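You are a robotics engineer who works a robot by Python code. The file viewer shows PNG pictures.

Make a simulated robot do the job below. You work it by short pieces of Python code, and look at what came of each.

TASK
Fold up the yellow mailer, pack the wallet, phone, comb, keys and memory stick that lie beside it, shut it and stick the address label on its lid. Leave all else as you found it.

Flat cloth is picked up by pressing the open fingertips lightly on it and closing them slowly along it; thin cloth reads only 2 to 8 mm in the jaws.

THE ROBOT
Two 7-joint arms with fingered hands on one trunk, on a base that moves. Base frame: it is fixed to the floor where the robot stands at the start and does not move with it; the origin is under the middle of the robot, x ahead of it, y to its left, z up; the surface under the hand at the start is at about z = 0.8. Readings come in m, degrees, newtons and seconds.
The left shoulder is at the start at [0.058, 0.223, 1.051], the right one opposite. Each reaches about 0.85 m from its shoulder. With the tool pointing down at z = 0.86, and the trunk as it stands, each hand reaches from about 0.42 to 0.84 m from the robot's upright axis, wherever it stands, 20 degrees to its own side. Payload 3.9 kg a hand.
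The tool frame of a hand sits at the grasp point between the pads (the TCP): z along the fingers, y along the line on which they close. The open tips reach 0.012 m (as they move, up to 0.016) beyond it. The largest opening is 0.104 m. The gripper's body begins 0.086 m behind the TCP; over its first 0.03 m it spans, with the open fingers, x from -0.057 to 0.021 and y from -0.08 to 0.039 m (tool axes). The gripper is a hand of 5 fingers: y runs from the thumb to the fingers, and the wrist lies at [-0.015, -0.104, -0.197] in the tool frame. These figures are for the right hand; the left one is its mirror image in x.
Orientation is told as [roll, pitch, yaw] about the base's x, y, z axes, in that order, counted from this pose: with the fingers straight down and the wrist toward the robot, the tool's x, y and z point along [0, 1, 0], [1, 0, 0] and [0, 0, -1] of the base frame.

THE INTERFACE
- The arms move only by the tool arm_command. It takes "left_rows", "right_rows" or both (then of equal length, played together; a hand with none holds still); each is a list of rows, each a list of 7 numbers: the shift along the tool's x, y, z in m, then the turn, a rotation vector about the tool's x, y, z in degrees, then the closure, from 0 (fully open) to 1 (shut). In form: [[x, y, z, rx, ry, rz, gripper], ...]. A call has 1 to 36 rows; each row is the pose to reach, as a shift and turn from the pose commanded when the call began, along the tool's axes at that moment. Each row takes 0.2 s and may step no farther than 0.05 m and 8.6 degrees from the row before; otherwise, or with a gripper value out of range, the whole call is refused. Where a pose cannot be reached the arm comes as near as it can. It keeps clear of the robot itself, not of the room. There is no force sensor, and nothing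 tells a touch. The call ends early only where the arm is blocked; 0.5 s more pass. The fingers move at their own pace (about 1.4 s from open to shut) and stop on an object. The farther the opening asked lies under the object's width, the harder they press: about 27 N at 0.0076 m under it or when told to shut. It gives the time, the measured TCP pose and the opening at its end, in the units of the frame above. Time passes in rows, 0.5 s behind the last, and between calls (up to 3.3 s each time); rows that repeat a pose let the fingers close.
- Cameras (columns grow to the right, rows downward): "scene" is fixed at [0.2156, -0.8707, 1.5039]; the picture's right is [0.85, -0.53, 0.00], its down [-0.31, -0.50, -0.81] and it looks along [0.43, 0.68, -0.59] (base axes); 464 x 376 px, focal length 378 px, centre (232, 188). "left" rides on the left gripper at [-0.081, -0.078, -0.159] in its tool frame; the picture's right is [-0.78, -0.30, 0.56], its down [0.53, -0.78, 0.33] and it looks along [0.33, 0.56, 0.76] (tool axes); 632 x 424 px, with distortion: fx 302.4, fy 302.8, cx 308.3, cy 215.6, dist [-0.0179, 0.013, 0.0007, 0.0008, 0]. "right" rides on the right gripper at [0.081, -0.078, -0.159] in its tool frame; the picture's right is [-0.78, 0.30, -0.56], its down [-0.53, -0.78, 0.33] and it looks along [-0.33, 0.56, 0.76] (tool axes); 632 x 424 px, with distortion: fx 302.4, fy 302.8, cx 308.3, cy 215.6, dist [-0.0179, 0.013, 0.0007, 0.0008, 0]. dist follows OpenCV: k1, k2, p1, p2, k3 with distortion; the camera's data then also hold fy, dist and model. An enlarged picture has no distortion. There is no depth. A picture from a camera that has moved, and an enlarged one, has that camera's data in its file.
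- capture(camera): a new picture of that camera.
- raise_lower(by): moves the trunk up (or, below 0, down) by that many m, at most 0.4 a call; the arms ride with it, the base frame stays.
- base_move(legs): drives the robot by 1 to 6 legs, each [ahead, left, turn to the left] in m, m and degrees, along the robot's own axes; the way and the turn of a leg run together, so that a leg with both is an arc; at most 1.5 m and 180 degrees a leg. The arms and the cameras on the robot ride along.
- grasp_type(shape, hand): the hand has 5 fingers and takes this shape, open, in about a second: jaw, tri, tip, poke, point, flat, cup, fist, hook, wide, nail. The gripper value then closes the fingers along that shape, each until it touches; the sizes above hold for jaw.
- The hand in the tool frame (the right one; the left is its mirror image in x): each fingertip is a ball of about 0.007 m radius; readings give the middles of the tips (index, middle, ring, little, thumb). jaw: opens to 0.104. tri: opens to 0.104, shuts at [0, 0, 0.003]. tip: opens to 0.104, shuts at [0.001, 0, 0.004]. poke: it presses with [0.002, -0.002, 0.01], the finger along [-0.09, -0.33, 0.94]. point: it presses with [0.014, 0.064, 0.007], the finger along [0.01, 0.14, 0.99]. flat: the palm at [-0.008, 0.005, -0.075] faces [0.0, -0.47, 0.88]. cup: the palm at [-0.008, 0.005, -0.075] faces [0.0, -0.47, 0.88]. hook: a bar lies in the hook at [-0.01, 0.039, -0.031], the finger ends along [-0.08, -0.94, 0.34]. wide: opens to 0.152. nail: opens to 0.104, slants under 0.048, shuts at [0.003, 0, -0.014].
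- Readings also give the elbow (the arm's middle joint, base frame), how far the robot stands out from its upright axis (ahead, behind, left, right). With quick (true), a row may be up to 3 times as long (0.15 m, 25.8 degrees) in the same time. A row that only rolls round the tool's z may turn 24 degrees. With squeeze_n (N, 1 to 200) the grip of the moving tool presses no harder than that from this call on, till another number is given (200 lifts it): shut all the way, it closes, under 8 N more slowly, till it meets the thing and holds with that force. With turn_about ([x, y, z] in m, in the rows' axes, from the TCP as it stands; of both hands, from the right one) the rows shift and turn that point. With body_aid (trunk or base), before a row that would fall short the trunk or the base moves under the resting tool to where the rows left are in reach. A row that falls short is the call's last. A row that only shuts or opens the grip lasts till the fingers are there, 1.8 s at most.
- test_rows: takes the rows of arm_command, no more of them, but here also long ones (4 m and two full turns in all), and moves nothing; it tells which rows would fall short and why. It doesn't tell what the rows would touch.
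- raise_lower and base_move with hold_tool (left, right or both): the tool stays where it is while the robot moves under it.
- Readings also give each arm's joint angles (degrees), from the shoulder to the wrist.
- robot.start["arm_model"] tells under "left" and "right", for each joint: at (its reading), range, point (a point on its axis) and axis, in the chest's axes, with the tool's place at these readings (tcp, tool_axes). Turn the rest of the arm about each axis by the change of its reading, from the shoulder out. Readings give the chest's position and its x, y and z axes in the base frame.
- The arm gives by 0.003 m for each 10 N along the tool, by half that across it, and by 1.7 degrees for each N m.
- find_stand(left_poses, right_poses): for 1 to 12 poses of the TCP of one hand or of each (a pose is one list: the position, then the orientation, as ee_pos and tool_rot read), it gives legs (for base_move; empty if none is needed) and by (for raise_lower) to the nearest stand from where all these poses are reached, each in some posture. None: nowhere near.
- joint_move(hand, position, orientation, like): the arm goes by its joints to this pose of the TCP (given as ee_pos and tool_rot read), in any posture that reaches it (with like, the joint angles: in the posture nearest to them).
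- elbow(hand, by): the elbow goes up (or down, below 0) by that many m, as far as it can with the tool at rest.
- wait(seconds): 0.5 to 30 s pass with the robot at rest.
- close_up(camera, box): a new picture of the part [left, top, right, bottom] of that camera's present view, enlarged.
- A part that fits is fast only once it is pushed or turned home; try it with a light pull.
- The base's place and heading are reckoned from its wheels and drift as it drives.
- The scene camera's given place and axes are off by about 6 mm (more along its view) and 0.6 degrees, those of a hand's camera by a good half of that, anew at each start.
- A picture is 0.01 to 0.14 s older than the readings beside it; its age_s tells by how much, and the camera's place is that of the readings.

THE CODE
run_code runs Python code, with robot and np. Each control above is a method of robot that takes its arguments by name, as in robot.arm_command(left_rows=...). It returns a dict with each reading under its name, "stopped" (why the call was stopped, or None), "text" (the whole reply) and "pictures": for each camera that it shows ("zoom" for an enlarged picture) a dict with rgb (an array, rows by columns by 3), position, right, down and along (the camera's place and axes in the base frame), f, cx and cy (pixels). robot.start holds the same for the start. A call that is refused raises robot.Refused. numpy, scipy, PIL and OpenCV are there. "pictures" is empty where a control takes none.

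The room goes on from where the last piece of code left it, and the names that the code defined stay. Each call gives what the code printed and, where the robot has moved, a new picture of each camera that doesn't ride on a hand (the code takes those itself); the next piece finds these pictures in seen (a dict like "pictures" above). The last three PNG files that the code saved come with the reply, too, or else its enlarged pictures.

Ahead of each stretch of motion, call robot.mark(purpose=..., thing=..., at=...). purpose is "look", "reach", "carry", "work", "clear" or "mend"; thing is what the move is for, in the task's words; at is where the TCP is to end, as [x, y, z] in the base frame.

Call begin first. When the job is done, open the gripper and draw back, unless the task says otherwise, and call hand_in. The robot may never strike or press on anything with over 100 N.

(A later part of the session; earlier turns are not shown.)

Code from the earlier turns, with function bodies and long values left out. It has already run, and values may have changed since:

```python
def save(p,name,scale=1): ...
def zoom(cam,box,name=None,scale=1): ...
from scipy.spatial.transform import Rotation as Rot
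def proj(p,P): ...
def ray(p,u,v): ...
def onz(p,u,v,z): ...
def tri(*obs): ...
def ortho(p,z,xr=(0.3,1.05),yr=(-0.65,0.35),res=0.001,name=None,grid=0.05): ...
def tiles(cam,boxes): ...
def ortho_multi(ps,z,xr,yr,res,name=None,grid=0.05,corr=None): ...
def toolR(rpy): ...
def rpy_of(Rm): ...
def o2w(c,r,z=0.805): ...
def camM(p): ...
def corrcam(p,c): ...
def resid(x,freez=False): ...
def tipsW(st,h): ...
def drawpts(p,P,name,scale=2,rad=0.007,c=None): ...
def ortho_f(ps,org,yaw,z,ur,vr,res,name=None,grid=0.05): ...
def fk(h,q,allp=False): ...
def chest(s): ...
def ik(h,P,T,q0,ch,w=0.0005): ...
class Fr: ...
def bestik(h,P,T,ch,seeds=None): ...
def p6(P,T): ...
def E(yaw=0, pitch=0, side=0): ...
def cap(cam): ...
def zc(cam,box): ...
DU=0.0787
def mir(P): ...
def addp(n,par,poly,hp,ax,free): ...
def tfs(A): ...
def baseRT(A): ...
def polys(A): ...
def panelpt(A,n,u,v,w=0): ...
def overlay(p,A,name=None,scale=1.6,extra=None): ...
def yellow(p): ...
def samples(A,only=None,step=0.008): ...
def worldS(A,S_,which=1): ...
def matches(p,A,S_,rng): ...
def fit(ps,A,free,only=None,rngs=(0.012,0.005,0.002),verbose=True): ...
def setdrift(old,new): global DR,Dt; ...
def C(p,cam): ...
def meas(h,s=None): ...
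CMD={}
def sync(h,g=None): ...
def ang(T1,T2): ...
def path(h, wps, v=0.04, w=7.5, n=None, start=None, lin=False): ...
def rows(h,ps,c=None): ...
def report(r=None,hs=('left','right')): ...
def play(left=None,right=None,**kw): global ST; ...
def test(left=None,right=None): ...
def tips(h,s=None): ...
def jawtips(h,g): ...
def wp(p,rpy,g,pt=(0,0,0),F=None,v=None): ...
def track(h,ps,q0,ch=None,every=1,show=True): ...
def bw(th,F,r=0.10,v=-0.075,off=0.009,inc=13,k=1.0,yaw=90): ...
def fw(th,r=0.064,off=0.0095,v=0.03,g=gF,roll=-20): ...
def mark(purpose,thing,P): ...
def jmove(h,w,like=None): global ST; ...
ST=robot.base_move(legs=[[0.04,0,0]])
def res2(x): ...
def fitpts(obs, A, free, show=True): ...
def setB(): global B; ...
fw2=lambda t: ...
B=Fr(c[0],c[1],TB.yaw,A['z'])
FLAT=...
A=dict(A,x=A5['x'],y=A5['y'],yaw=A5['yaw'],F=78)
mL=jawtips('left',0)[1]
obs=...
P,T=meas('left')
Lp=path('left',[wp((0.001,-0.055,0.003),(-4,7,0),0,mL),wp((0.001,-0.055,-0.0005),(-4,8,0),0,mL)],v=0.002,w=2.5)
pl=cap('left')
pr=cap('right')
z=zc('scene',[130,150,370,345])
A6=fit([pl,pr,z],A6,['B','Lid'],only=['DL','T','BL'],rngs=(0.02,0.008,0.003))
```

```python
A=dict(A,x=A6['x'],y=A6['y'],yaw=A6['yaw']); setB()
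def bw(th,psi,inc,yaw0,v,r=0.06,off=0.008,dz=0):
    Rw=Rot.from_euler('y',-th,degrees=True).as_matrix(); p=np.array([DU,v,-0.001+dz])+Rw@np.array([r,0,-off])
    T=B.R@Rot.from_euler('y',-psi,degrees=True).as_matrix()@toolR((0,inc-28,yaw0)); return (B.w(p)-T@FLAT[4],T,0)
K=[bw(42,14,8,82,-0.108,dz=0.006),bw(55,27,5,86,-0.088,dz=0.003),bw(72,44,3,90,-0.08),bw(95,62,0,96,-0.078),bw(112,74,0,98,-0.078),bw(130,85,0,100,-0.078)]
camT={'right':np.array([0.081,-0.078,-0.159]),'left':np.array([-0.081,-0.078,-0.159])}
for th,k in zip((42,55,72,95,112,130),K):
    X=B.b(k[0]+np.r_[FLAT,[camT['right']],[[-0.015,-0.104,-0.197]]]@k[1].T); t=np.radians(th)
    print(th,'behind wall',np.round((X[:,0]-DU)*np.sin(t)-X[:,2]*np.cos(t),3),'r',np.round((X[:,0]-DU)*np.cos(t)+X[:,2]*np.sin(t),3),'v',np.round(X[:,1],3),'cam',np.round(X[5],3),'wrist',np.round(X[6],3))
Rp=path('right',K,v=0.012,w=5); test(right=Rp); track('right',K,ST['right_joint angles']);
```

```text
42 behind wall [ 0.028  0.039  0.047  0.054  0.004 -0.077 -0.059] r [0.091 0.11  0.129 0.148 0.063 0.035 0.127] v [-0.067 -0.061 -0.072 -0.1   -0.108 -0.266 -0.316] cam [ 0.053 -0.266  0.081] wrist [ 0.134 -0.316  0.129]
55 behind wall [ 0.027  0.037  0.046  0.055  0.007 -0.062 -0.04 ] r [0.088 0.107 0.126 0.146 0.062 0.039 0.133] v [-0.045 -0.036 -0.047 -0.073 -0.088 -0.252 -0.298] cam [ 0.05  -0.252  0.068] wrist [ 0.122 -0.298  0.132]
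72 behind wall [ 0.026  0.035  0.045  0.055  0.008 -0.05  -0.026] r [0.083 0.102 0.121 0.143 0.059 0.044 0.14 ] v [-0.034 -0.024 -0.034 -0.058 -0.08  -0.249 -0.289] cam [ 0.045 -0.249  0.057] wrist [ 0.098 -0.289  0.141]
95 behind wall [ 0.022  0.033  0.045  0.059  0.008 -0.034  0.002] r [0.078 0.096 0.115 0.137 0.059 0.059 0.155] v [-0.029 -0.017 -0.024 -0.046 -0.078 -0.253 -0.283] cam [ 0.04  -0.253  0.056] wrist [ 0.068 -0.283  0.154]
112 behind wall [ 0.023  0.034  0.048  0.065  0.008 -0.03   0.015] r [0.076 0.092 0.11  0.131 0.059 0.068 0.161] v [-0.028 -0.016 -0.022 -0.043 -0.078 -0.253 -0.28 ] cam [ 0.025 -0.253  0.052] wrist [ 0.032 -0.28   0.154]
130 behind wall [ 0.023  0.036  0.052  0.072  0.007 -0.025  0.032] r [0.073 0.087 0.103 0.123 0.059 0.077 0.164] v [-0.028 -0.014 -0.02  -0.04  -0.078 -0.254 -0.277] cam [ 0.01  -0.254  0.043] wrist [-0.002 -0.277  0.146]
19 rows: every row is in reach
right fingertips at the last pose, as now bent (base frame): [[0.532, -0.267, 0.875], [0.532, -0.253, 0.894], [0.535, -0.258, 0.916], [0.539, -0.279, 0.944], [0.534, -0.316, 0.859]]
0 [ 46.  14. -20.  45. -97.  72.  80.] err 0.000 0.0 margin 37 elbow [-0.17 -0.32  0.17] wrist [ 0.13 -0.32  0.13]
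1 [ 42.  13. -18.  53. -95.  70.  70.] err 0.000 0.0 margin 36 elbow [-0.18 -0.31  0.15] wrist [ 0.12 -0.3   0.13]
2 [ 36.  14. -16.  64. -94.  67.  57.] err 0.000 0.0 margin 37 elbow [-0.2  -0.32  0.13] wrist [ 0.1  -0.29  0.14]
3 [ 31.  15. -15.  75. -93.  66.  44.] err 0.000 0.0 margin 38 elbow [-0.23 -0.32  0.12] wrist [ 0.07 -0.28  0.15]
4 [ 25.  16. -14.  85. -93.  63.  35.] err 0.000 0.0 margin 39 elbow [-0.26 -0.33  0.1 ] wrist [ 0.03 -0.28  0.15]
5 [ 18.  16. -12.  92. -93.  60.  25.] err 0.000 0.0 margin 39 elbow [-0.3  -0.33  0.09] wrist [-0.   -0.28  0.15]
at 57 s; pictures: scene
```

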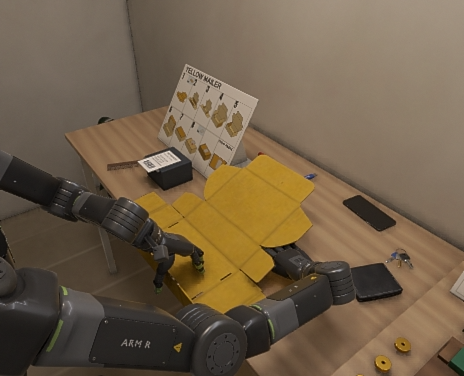

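```python
Rp=path('right',K[:4],v=0.011,w=5)
mark('work','mailer back wall',Rp[-1][0])
r=play(right=Rp); print(B.b(tips('left'))); print(B.b(tips('right')))
pl=cap('left'); pr=cap('right'); z=zc('scene',[130,100,370,345])
A6=dict(A,B=92,BR=20,F=83)
A6=fit([pl,pr,z],A6,['x','y','z','yaw','pitch'],only=['base','SL','SR','IL','IR'],rngs=(0.005,0.003,0.002))
overlay(pl,A6,'a.png',extra=np.r_[tips('right'),tips('left')]); overlay(pr,A6,'b.png',extra=np.r_[tips('right'),tips('left')]); overlay(z,A6,'c.png',2,extra=np.r_[tips('right'),tips('left')]);
```

```text
["right joints allow a turn about the tool's z of: [110.0, -180.0]"]
t 60.6
left box [-0.0572 -0.0667  0.0175] rpy [-3.8  6.2  0.7] err mm [-0.7  1.7  5.1] deg 1.9 gap 0.0935 q [  38.   11.  -69.  113.    9. -103.   76.]
right box [ 0.1617 -0.1021  0.068 ] rpy [-62.7  -8.2 117.4] err mm [-0.2 -0.6  2.5] deg 0.3 gap 0.0 q [ 30.  16. -15.  77. -92.  66.  44.]
[[ 0.0002 -0.0719  0.0086]
 [ 0.0008 -0.055   0.0061]
 [ 0.0023 -0.0381  0.0077]
 [ 0.001  -0.022   0.0272]
 [-0.1127 -0.0687  0.0214]]
[[ 0.098  -0.032   0.0802]
 [ 0.104  -0.0168  0.1012]
 [ 0.1141 -0.0246  0.1216]
 [ 0.1249 -0.0474  0.1446]
 [ 0.0834 -0.0774  0.062 ]]
{'x': 0.4757, 'y': -0.2422, 'z': 0.8034, 'yaw': 8.5046, 'pitch': 0.1121} n 106 med mm 0.64
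at 62 s; pictures: scene, a.png, b.png, c.png
```

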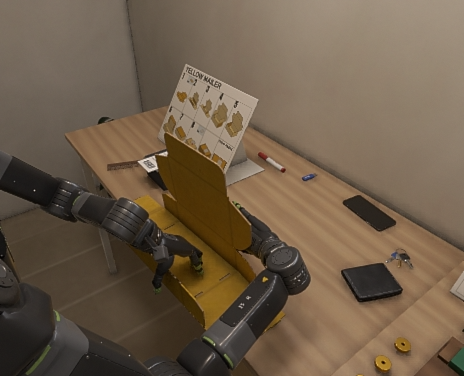

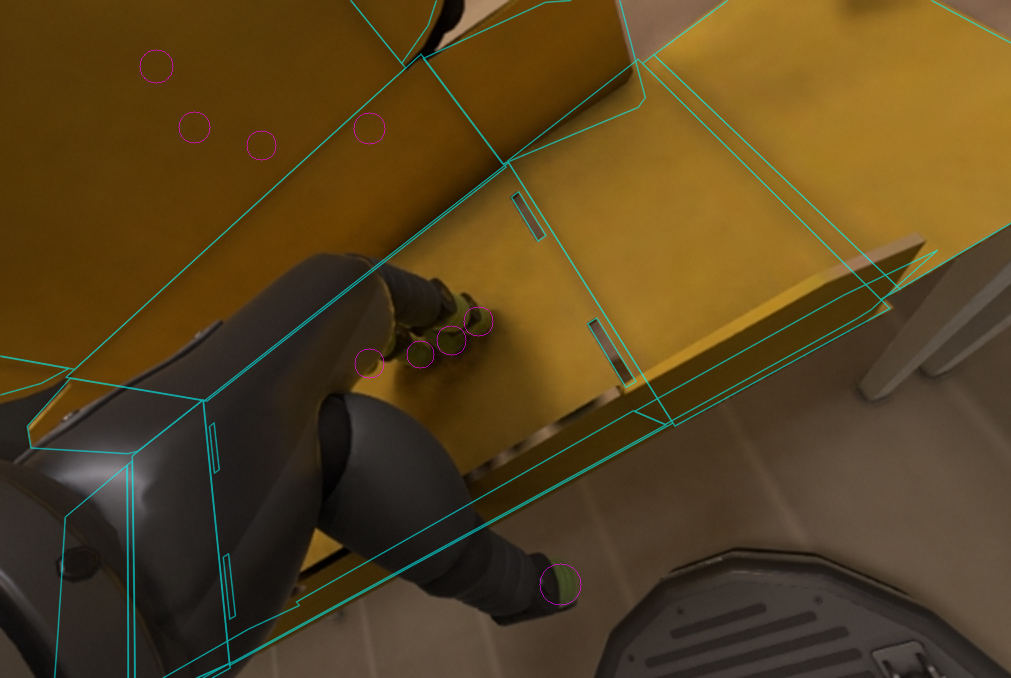

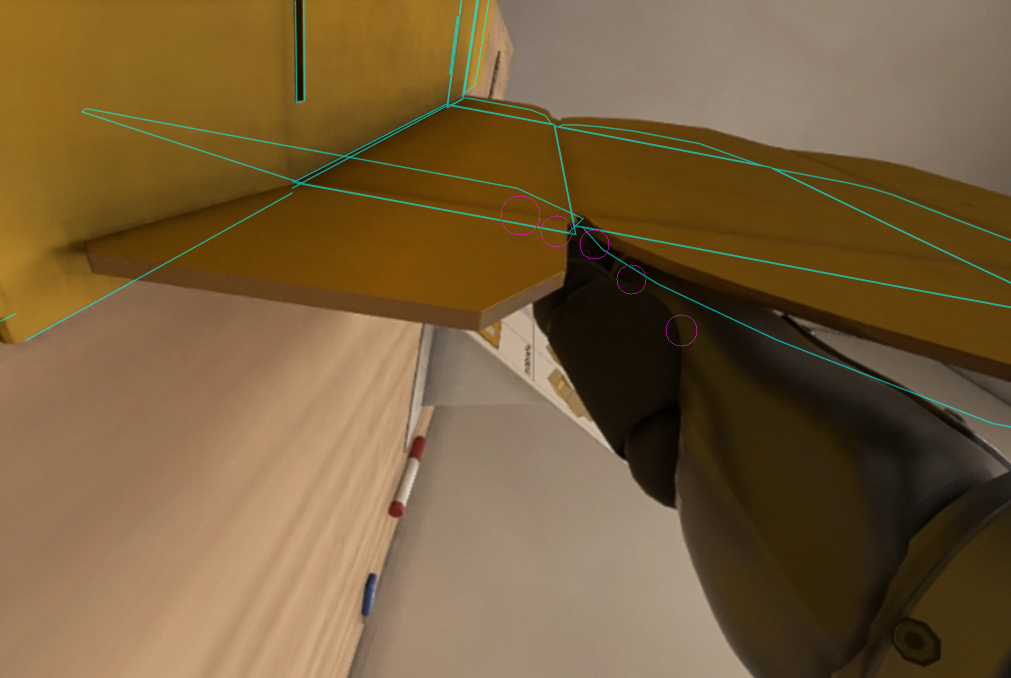

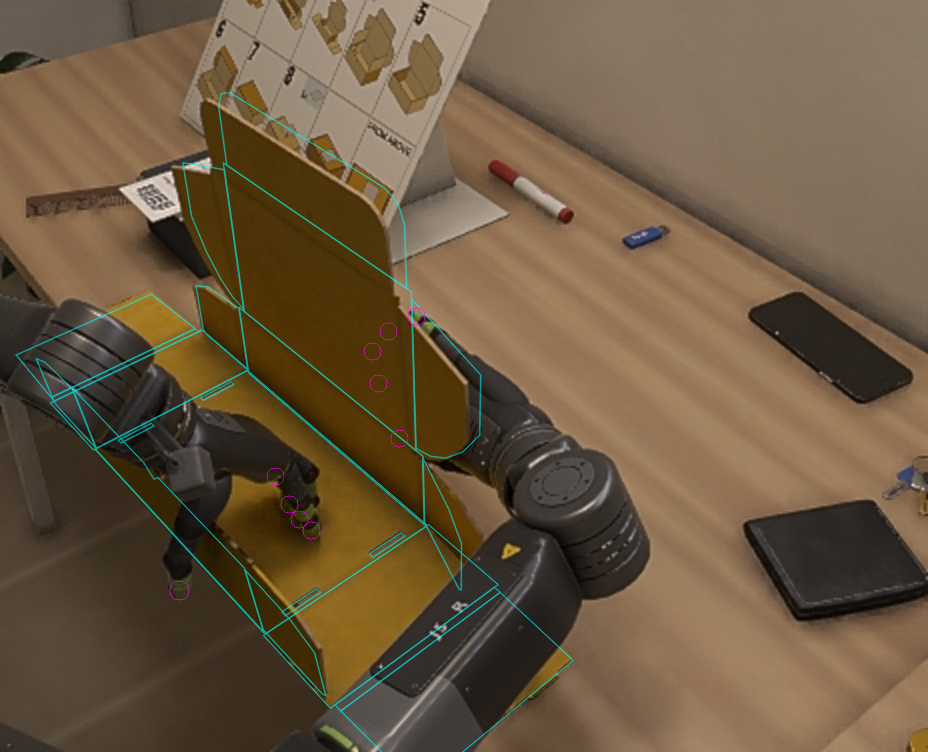

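```python
A=dict(A,x=A6['x'],y=A6['y'],yaw=A6['yaw']); setB()
A6=fitpts([(z,2,(173,166),'DL',0.279,0.183),(z,2,(466,382),'DR',0.279,-0.183),(z,2,(397,296),'Lid',0.3095,-0.1145),(pr,1.6,(555,121),'B',0.1565,0.1225),(pl,1.6,(423,52),'B',0.1565,-0.1225),(pr,1.6,(479,312),'BR',0.1385,-0.197),(pl,1.6,(621,385),'F',-0.1565,-0.1225)],dict(A6,z=A['z'],pitch=0),['B','Lid','BR','F'])
print(B.b(tips('right'))[4],B.b(tips('left'))[1])
K=[bw(104,70,0,96,-0.075),bw(117,78,0,98,-0.075),bw(131,86,0,100,-0.075)]
Rp=path('right',K,v=0.008,w=4)
r=play(right=Rp); print(B.b(tips('left'))[1]); print(B.b(tips('right'))[4])
pl=cap('left'); pr=cap('right'); z=zc('scene',[110,100,350,345])
A6=dict(A6,B=127,BR=5,Lid=3)
A6=fit([pl,pr,z],A6,['x','y','yaw'],only=['base','SL','SR','IL','IR'],rngs=(0.005,0.003,0.002))
overlay(pl,A6,'a.png',extra=np.r_[tips('right'),tips('left')]); overlay(pr,A6,'b.png',extra=np.r_[tips('right'),tips('left')]); overlay(z,A6,'c.png',2,extra=np.r_[tips('right'),tips('left')]);
```

```text
{'B': 93.3807, 'Lid': 2.2912, 'BR': 6.6605, 'F': 87.8567} res mm [-0.8  0.3  2.1 -0.3  0.3  1.9 -0.1  0.1 -0.5  1.5  1.9  0.3 -0.6  0.4]
[ 0.0843 -0.0846  0.062 ] [ 0.0027 -0.0586  0.0061]
["right joints allow a turn about the tool's z of: [90.0, -90.0]"]
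t 65.8
left box [-0.0566 -0.0674  0.0183] rpy [-4.   6.2 -2.2] err mm [-1.5  2.   5.9] deg 1.8 gap 0.0925 q [  38.   11.  -69.  113.    9. -103.   76.]
right box [ 0.1175 -0.0958  0.0938] rpy [-82.3   7.1 118.5] err mm [ 0.9 -0.3  4.5] deg 0.7 gap 0.0 q [ 18.  16. -13.  92. -92.  61.  23.]
[ 0.0034 -0.0592  0.0079]
[ 0.0466 -0.0744  0.054 ]
{'x': 0.4744, 'y': -0.242, 'yaw': 8.0744} n 78 med mm 0.39
at 67 s; pictures: scene, a.png, b.png, c.png
```

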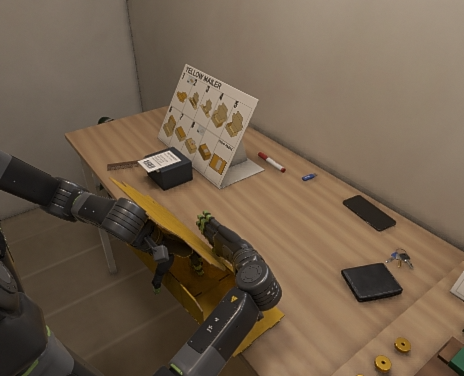

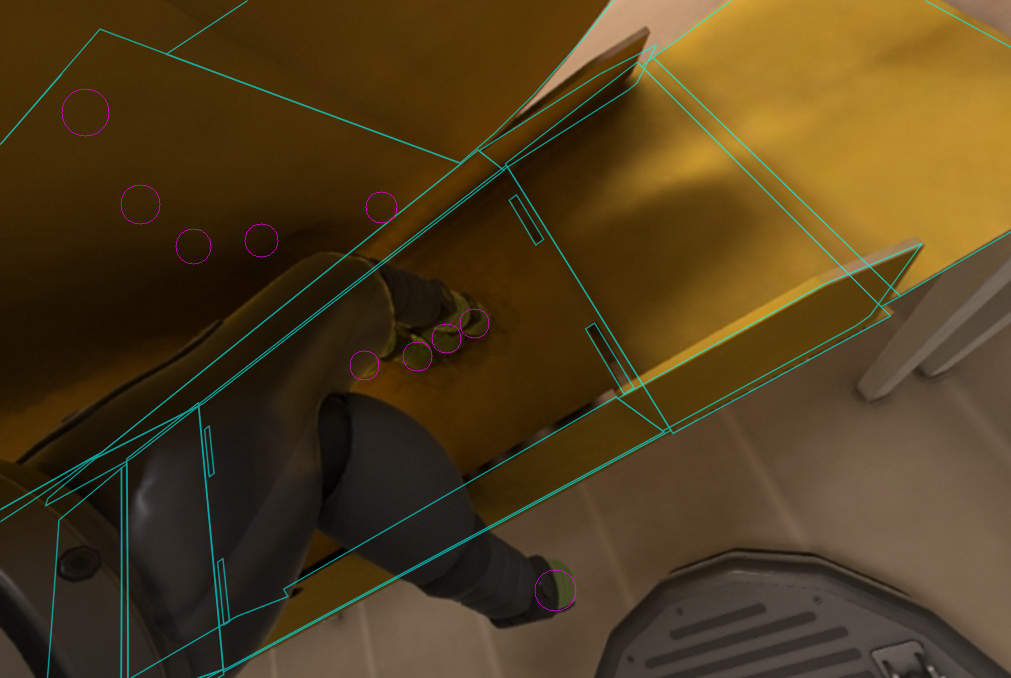

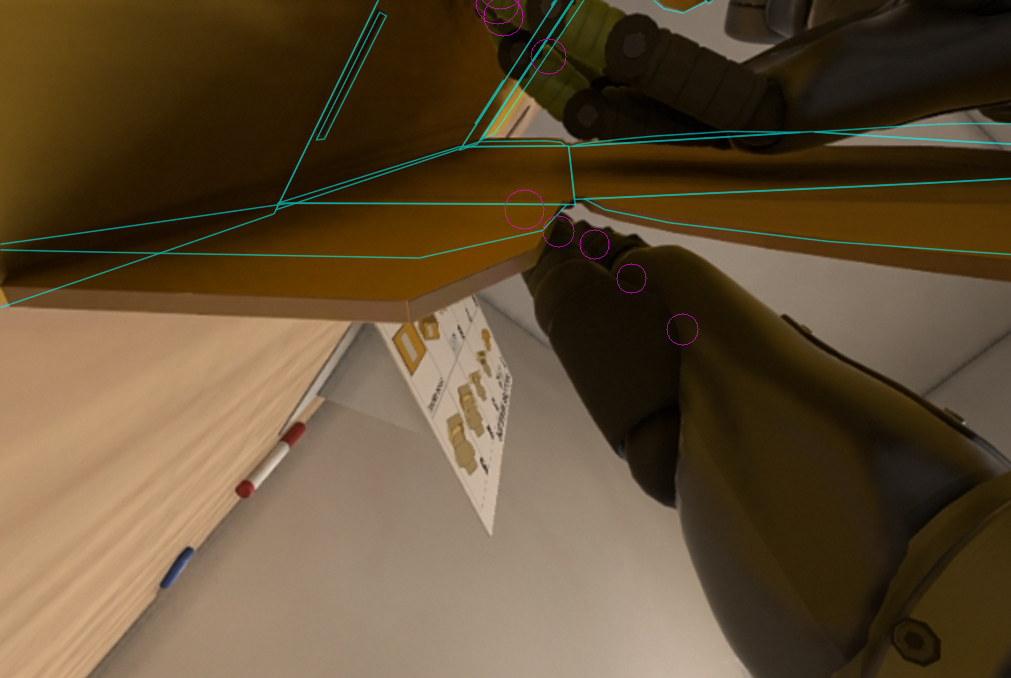

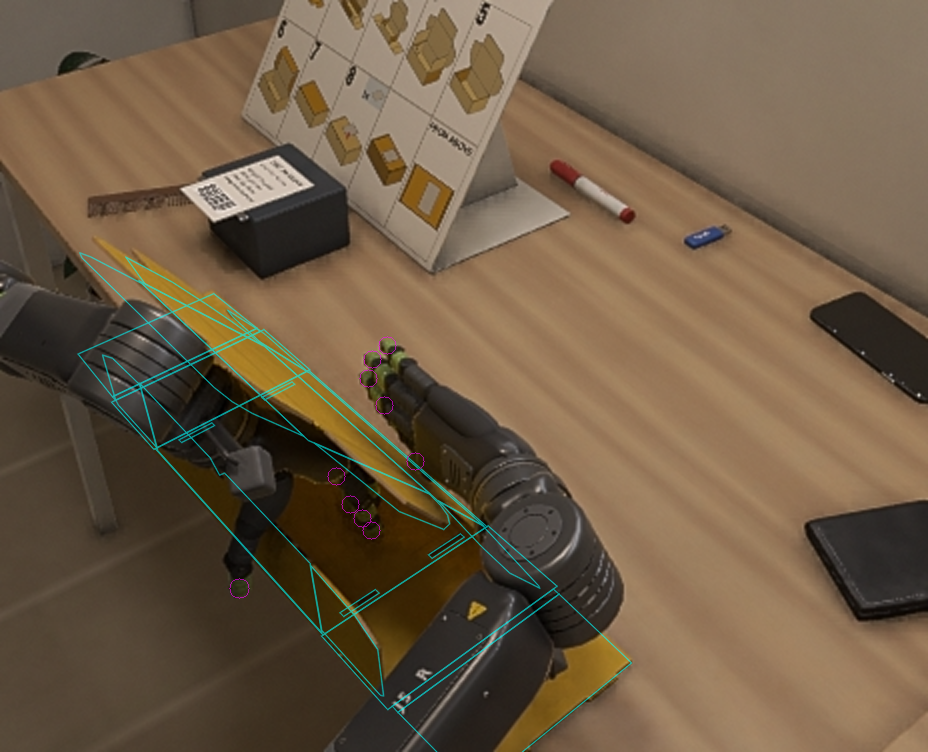

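```python
A=dict(A,x=A6['x'],y=A6['y'],yaw=A6['yaw']); setB()
Rp=path('right',[bw(112,74,0,98,-0.075),bw(92,60,0,96,-0.075),bw(68,42,3,90,-0.085),wp((0.135,-0.13,0.07),(0,-8,85),0,FLAT[0]),wp((0.13,-0.18,0.05),(0,0,85),0,FLAT[0]),wp((0.11,-0.183,0.045),(0,0,85),0,FLAT[0],v=0.012)],v=0.02,w=7)
pL=B.b(CMD['left'][0])
Lp=[CMD['left']]*8+path('left',[wp(pL+[-0.004,0,0.03],(-4,6,0),0,v=0.015),wp((-0.05,-0.03,0.11),(0,2,-15),0),wp((-0.012,0.035,0.10),(0,0,-80),0),wp((-0.01,0.035,0.03),(0,0,-90),0)],v=0.03,w=8.2)
test(Lp,Rp)
for p in Lp[8:]: print(np.round(B.b(p[0]+jawtips('left',0)[[0,2,4]]@p[1].T),3).tolist())
```

```text
23 rows: every row is in reach
left fingertips at the last pose, as now bent (base frame): [[0.461, -0.266, 0.831], [0.478, -0.264, 0.83], [0.495, -0.263, 0.833], [0.509, -0.258, 0.853], [0.45, -0.153, 0.832]]
right fingertips at the last pose, as now bent (base frame): [[0.609, -0.411, 0.845], [0.631, -0.397, 0.843], [0.652, -0.404, 0.848], [0.676, -0.425, 0.861], [0.585, -0.447, 0.872]]
[[0.002, -0.078, 0.015], [0.004, -0.043, 0.016], [-0.116, -0.069, 0.03]]
[[0.001, -0.076, 0.033], [0.002, -0.042, 0.034], [-0.117, -0.07, 0.046]]
[[0.002, -0.072, 0.063], [0.006, -0.038, 0.064], [-0.115, -0.055, 0.073]]
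[[0.004, -0.058, 0.095], [0.012, -0.025, 0.098], [-0.111, -0.029, 0.102]]
[[0.005, -0.05, 0.105], [0.017, -0.018, 0.108], [-0.106, -0.008, 0.11]]
[[0.005, -0.046, 0.105], [0.021, -0.016, 0.108], [-0.099, 0.011, 0.11]]
[[0.006, -0.041, 0.105], [0.026, -0.014, 0.108], [-0.09, 0.03, 0.109]]
[[0.006, -0.037, 0.104], [0.029, -0.012, 0.107], [-0.078, 0.048, 0.108]]
[[0.005, -0.032, 0.104], [0.032, -0.011, 0.106], [-0.066, 0.063, 0.106]]
[[0.004, -0.028, 0.102], [0.034, -0.011, 0.105], [-0.053, 0.076, 0.105]]
[[0.001, -0.026, 0.101], [0.033, -0.013, 0.104], [-0.041, 0.086, 0.103]]
[[-0.003, -0.024, 0.099], [0.03, -0.016, 0.102], [-0.029, 0.092, 0.1]]
[[-0.009, -0.024, 0.094], [0.025, -0.02, 0.097], [-0.02, 0.094, 0.095]]
[[-0.012, -0.024, 0.066], [0.022, -0.023, 0.069], [-0.015, 0.095, 0.067]]
[[-0.016, -0.024, 0.027], [0.018, -0.025, 0.03], [-0.01, 0.095, 0.028]]
at 69 s; pictures: scene
```

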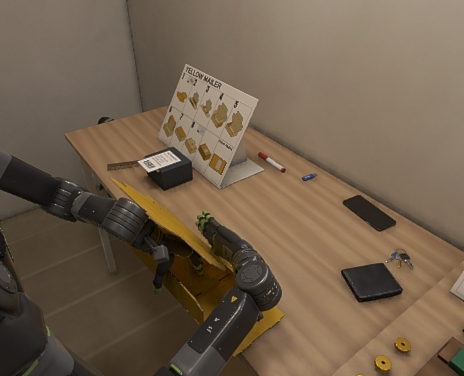

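```python
Lp=[CMD['left']]*8+path('left',[wp(pL+[-0.004,0,0.03],(-4,6,0),0,v=0.015),wp((-0.05,-0.03,0.11),(0,2,-15),0),wp((-0.006,0.03,0.10),(0,0,-80),0),wp((-0.003,0.03,0.03),(0,0,-90),0,v=0.025)],v=0.03,w=8.2)
mark('reach','mailer right back ear',Rp[-1][0])
r=play(Lp,Rp)
pl=cap('left'); pr=cap('right'); z=zc('scene',[120,100,360,345])
A6=dict(A6,B=80,BR=0,Lid=0,F=78)
A6=fit([pl,pr,z],A6,['x','y','yaw'],only=['base','SL','SR','IL','IR'],rngs=(0.008,0.003,0.002))
def show(A,ps=None):
    ex=np.r_[tips('right'),tips('left')]
    overlay(pl,A,'a.png',extra=ex); overlay(pr,A,'b.png',extra=ex); overlay(z,A,'c.png',2,extra=ex)
show(A6)
```

```text
["left joints allow a turn about the tool's z of: [160.0, -110.0]", "right joints allow a turn about the tool's z of: [70.0, -50.0]"]
t 74.5
left box [-0.0022  0.0308  0.0307] rpy [ -0.1  -0.3 -90. ] err mm [0.8 0.8 0.7] deg 0.3 gap 0.1021 q [ 49.  38. -63. 104.  77. -64. -33.]
right box [ 0.1139 -0.281   0.0194] rpy [-0.1 -0.2 85. ] err mm [ 1.2 -0.9 -1.4] deg 0.2 gap 0.0 q [  48.   28.  -26.   60. -105.   91.  100.]
{'x': 0.4749, 'y': -0.2426, 'yaw': 8.4011} n 137 med mm 0.76
at 75 s; pictures: scene, a.png, b.png, c.png
```

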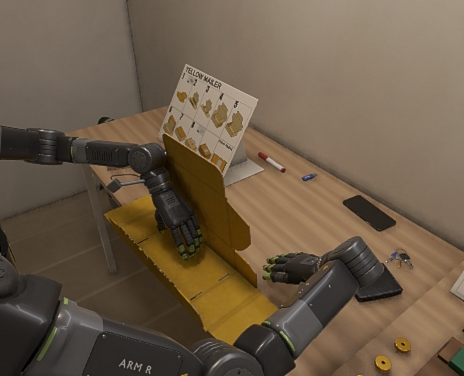

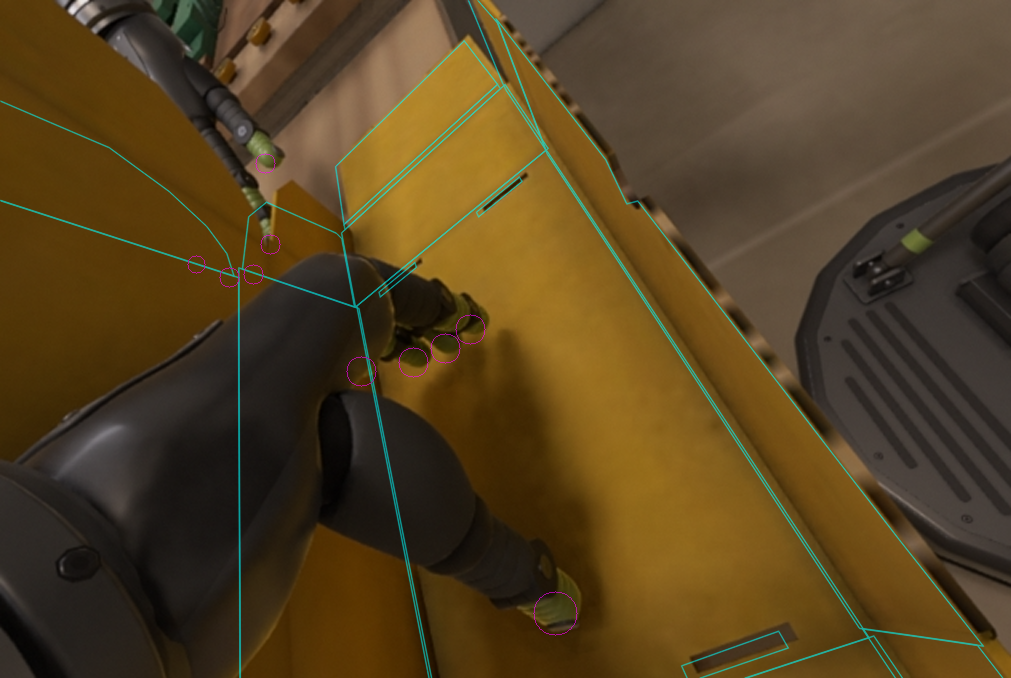

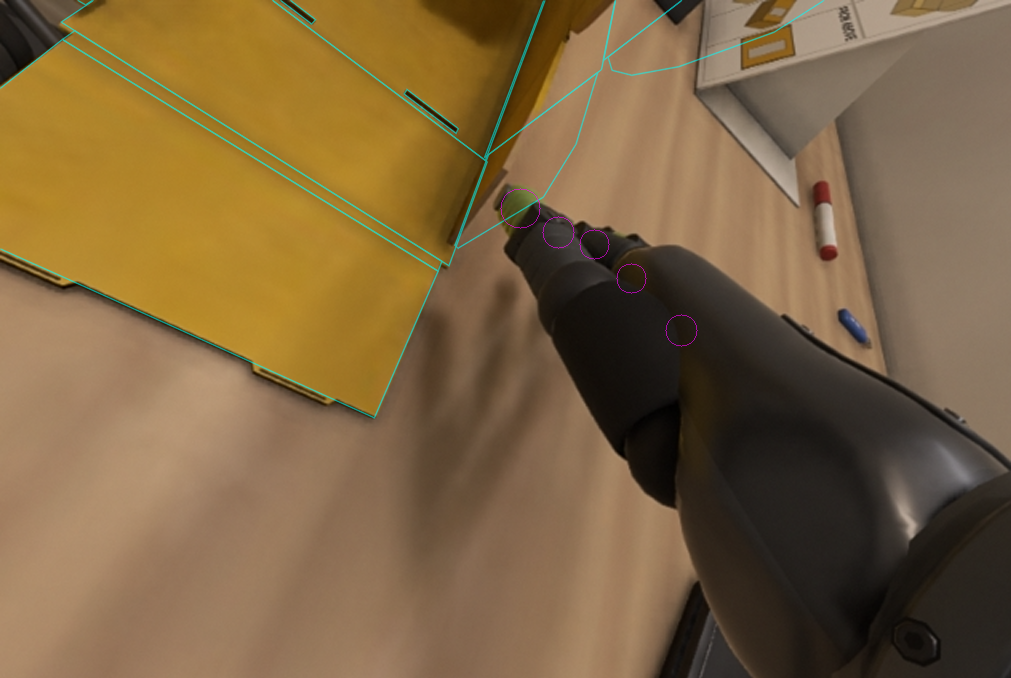

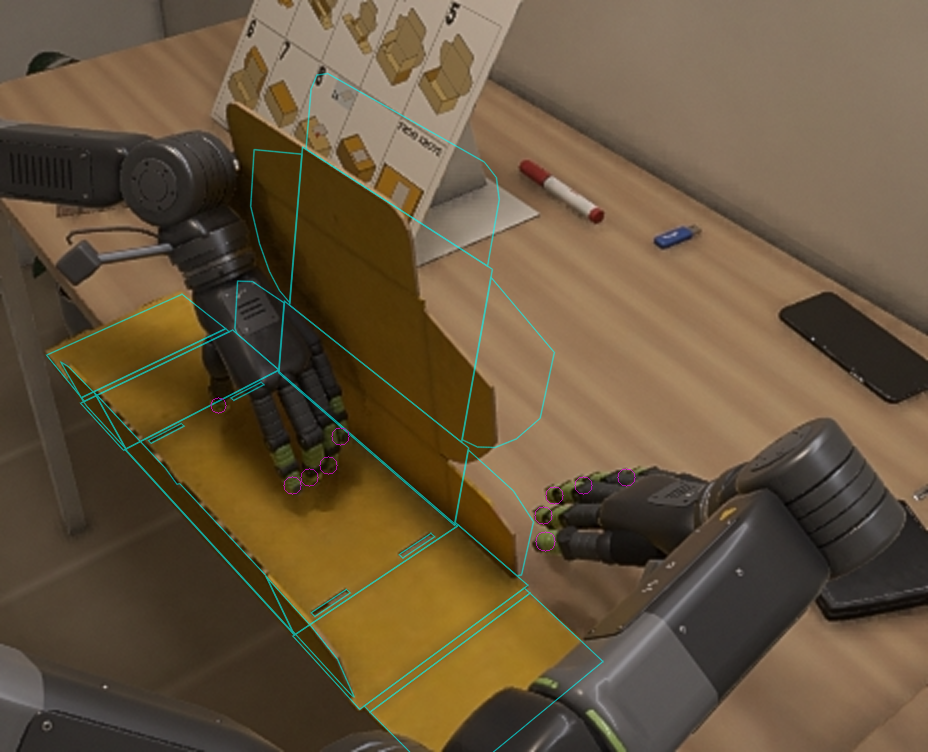

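```python
A6=fitpts([(z,2,(494,387),'DR',0.279,-0.183),(z,2,(423,300),'Lid',0.3095,-0.1145),(z,2,(516,521),'BR',0.1385,-0.197),(z,2,(450,457),'B',0.1565,-0.1225),(pl,1.6,(291,182),'BR',0.1385,-0.197),(pl,1.6,(277,192),'BR',0.1505,-0.173),(pr,1.6,(568,36),'B',0.1565,-0.1225),(pr,1.6,(503,170),'BR',0.1385,-0.197),(pl,1.6,(640,200),'F',-0.1565,0.0105),(pl,1.6,(995,638),'F',-0.1565,0.1225)],A6,['B','Lid','BR','DR','F'])
print(B.b(tips('right')),ST['right_fingertips'])
show(A6)
```

```text
{'B': 95.0131, 'Lid': 0.9104, 'BR': 2.8977, 'DR': 1.7142, 'F': 77.0131} res mm [-0.4 -0.6  0.6  1.1 -1.6  9.7 -1.4  1.6 -4.6  0.7 -5.   1.4  0.3  0.   0.5 -1.3  0.5 -0.5 -0.4  0.7]
[[ 0.1114 -0.1869  0.0405]
 [ 0.1337 -0.1764  0.0388]
 [ 0.1548 -0.1869  0.044 ]
 [ 0.1758 -0.2104  0.0569]
 [ 0.0779 -0.221   0.0666]] [[0.0106, 0.0936, -0.0208], [-0.0107, 0.106, -0.019], [-0.0326, 0.0974, -0.0242], [-0.0556, 0.0758, -0.0371], [0.041, 0.0568, -0.0471]]
at 75 s; pictures: a.png, b.png, c.png
```

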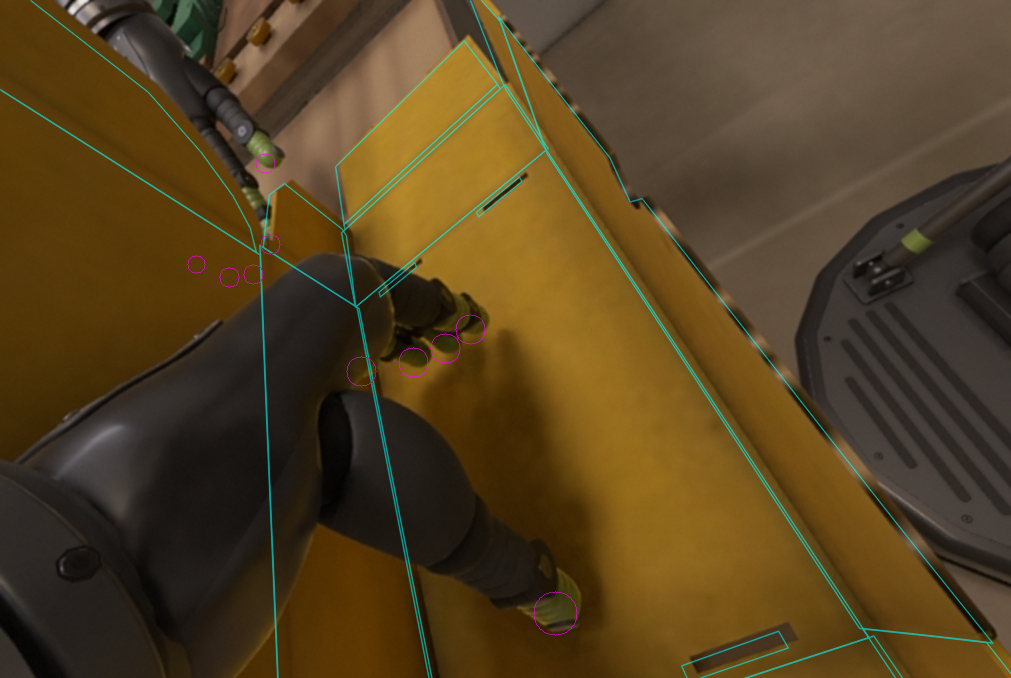

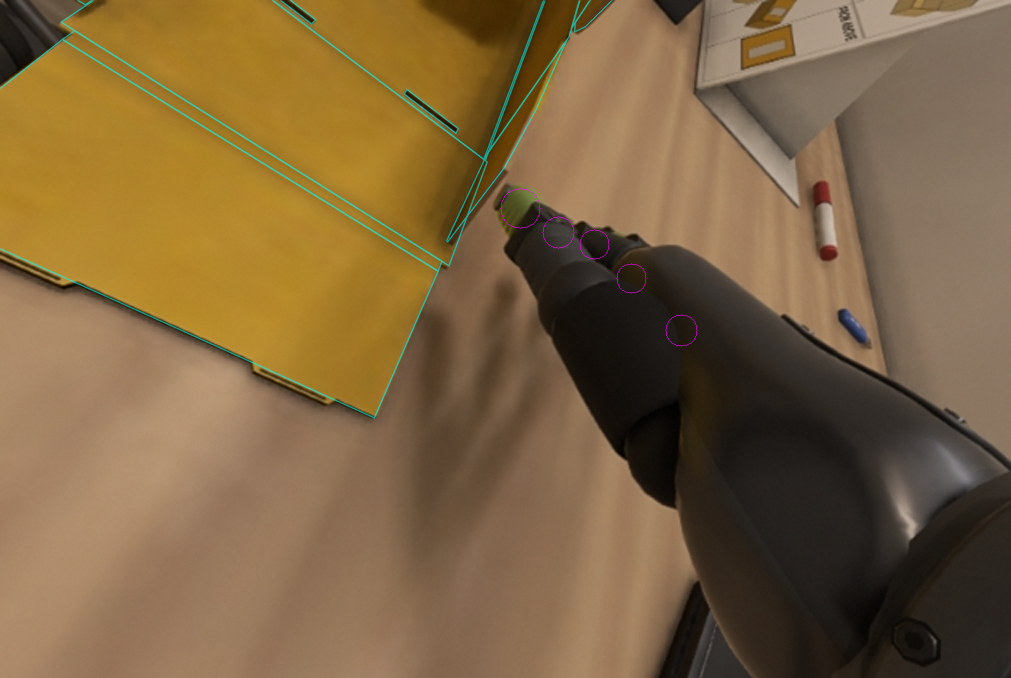

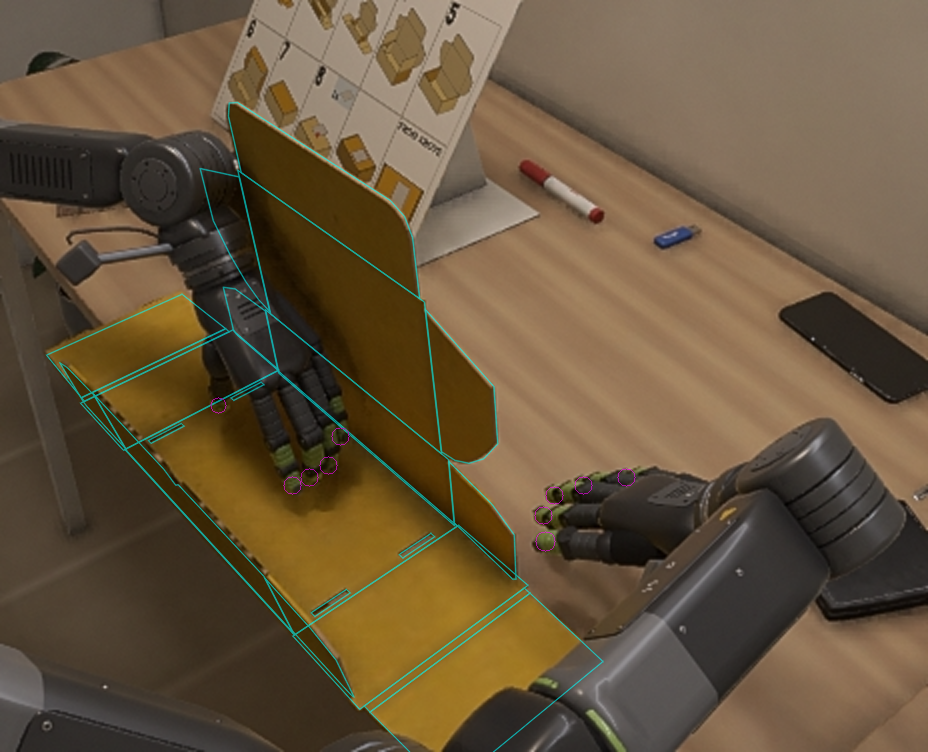

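```python
A=dict(A6); setB()
def onp(Ax,n,u,v,w,rpy,pt,g=0,vel=None):
    X=B.b(panelpt(dict(A,**Ax),n,u,v,w)); return wp(X,rpy,g,pt,v=vel)
Lp=path('left',[wp((-0.003,0.03,0.014),(0,0,-90),0,v=0.008),wp((-0.003,0.03,0.004),(0,0,-90),0,v=0.004)])
K=[wp((0.10,-0.23,0.07),(0,0,75),0,FLAT[0]),wp((0.03,-0.20,0.115),(0,0,50),0,FLAT[0]),onp({},'Lid',0.182,-0.088,0.024,(0,0,27),FLAT[1]),onp({'B':92,'Lid':-2},'Lid',0.182,-0.088,0.007,(0,0,27),FLAT[1],vel=0.012)]+[onp({'B':b,'Lid':l},'Lid',0.182,-0.088,0.007,(0,0,27),FLAT[1],vel=0.012) for b,l in ((78,-5),(65,-8),(52,-10))]
Rp=path('right',K,v=0.03,w=8); Rp+=[Rp[-1]]*2
Rp+=path('right',[onp({'B':75},'Lid',0.182,-0.088,0.01,(0,0,27),FLAT[1]),onp({'B':95},'Lid',0.182,-0.1,0.02,(0,0,30),FLAT[1])],v=0.02,start=Rp[-1])
for p in Rp[:12]: print(np.round(B.b(p[0]+FLAT@p[1].T),3).tolist())
test(Lp,Rp)
```

```text
[[0.105, -0.216, 0.058], [0.128, -0.211, 0.055], [0.148, -0.222, 0.059], [0.167, -0.248, 0.07], [0.069, -0.25, 0.081]]
[[0.1, -0.23, 0.07], [0.123, -0.227, 0.067], [0.142, -0.24, 0.071], [0.159, -0.268, 0.082], [0.061, -0.261, 0.093]]
[[0.089, -0.227, 0.084], [0.112, -0.226, 0.08], [0.129, -0.241, 0.084], [0.144, -0.27, 0.095], [0.047, -0.253, 0.107]]
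[[0.068, -0.219, 0.098], [0.091, -0.221, 0.094], [0.107, -0.238, 0.098], [0.118, -0.268, 0.109], [0.024, -0.242, 0.121]]
[[0.046, -0.21, 0.109], [0.069, -0.214, 0.105], [0.083, -0.233, 0.109], [0.091, -0.264, 0.121], [0.0, -0.228, 0.132]]
[[0.032, -0.202, 0.115], [0.054, -0.208, 0.111], [0.066, -0.228, 0.115], [0.071, -0.26, 0.127], [-0.016, -0.215, 0.138]]
[[0.025, -0.188, 0.114], [0.047, -0.196, 0.111], [0.058, -0.217, 0.115], [0.06, -0.249, 0.126], [-0.023, -0.197, 0.137]]
[[0.022, -0.159, 0.112], [0.043, -0.169, 0.108], [0.052, -0.19, 0.112], [0.052, -0.223, 0.124], [-0.027, -0.164, 0.135]]
[[0.021, -0.125, 0.109], [0.041, -0.136, 0.105], [0.048, -0.158, 0.109], [0.046, -0.19, 0.121], [-0.029, -0.127, 0.132]]
[[0.022, -0.094, 0.106], [0.041, -0.107, 0.102], [0.047, -0.129, 0.106], [0.042, -0.161, 0.117], [-0.028, -0.092, 0.129]]
[[0.025, -0.075, 0.104], [0.043, -0.089, 0.1], [0.047, -0.112, 0.104], [0.039, -0.143, 0.115], [-0.024, -0.069, 0.127]]
[[0.029, -0.072, 0.104], [0.047, -0.087, 0.1], [0.049, -0.11, 0.104], [0.041, -0.141, 0.115], [-0.02, -0.064, 0.127]]
27 rows: every row is in reach
left fingertips at the last pose, as now bent (base frame): [[0.469, -0.27, 0.805], [0.486, -0.269, 0.804], [0.503, -0.267, 0.807], [0.517, -0.262, 0.828], [0.458, -0.154, 0.806]]
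right fingertips at the last pose, as now bent (base frame): [[0.515, -0.325, 0.904], [0.539, -0.334, 0.902], [0.545, -0.356, 0.907], [0.542, -0.388, 0.92], [0.468, -0.324, 0.93]]
at 75 s; pictures: scene
```

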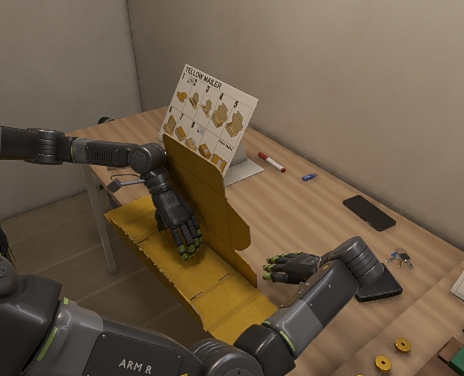

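```python
mark('mend','mailer back wall',Rp[-1][0])
r=play(Lp,Rp); print(B.b(tips('left')))
def look(box=[120,100,360,345]):
    global pl,pr,z
    pl=cap('left'); pr=cap('right'); z=zc('scene',box)
look()
A6=fit([pl,pr,z],A,['x','y','yaw'],only=['base','SL','SR','IL','IR'],rngs=(0.005,0.003,0.002))
A6=fit([z],dict(A6,B=85),['B','Lid'],only=['T','DR','BR'],rngs=(0.04,0.02,0.008,0.003))
show(A6)
```

```text
["left joints allow a turn about the tool's z of: [160.0, -130.0]", "right joints allow a turn about the tool's z of: [0.0, -360.0]"]
t 81.2
left box [-0.0042  0.0308  0.0096] rpy [  0.2  -1.3 -90.2] err mm [-1.2  0.8  5.6] deg 1.3 gap 0.0999 q [ 47.  37. -63. 102.  77. -61. -36.]
right box [-0.0489 -0.1429  0.0811] rpy [-0.3  0.1 29.7] err mm [-0.9  0.9  1.7] deg 0.4 gap 0.0 q [  10.    8.  -13.  133. -158.  102.  172.]
[[-0.0102 -0.0271  0.0078]
 [ 0.006  -0.0277  0.0067]
 [ 0.0236 -0.0298  0.0097]
 [ 0.0383 -0.0262  0.0299]
 [-0.0043  0.0907  0.0064]]
{'x': 0.4738, 'y': -0.2432, 'yaw': 8.163} n 155 med mm 0.91
{'B': 56.068, 'Lid': 40.1927} n 28 med mm 1.01
at 81 s; pictures: scene, a.png, b.png, c.png
```

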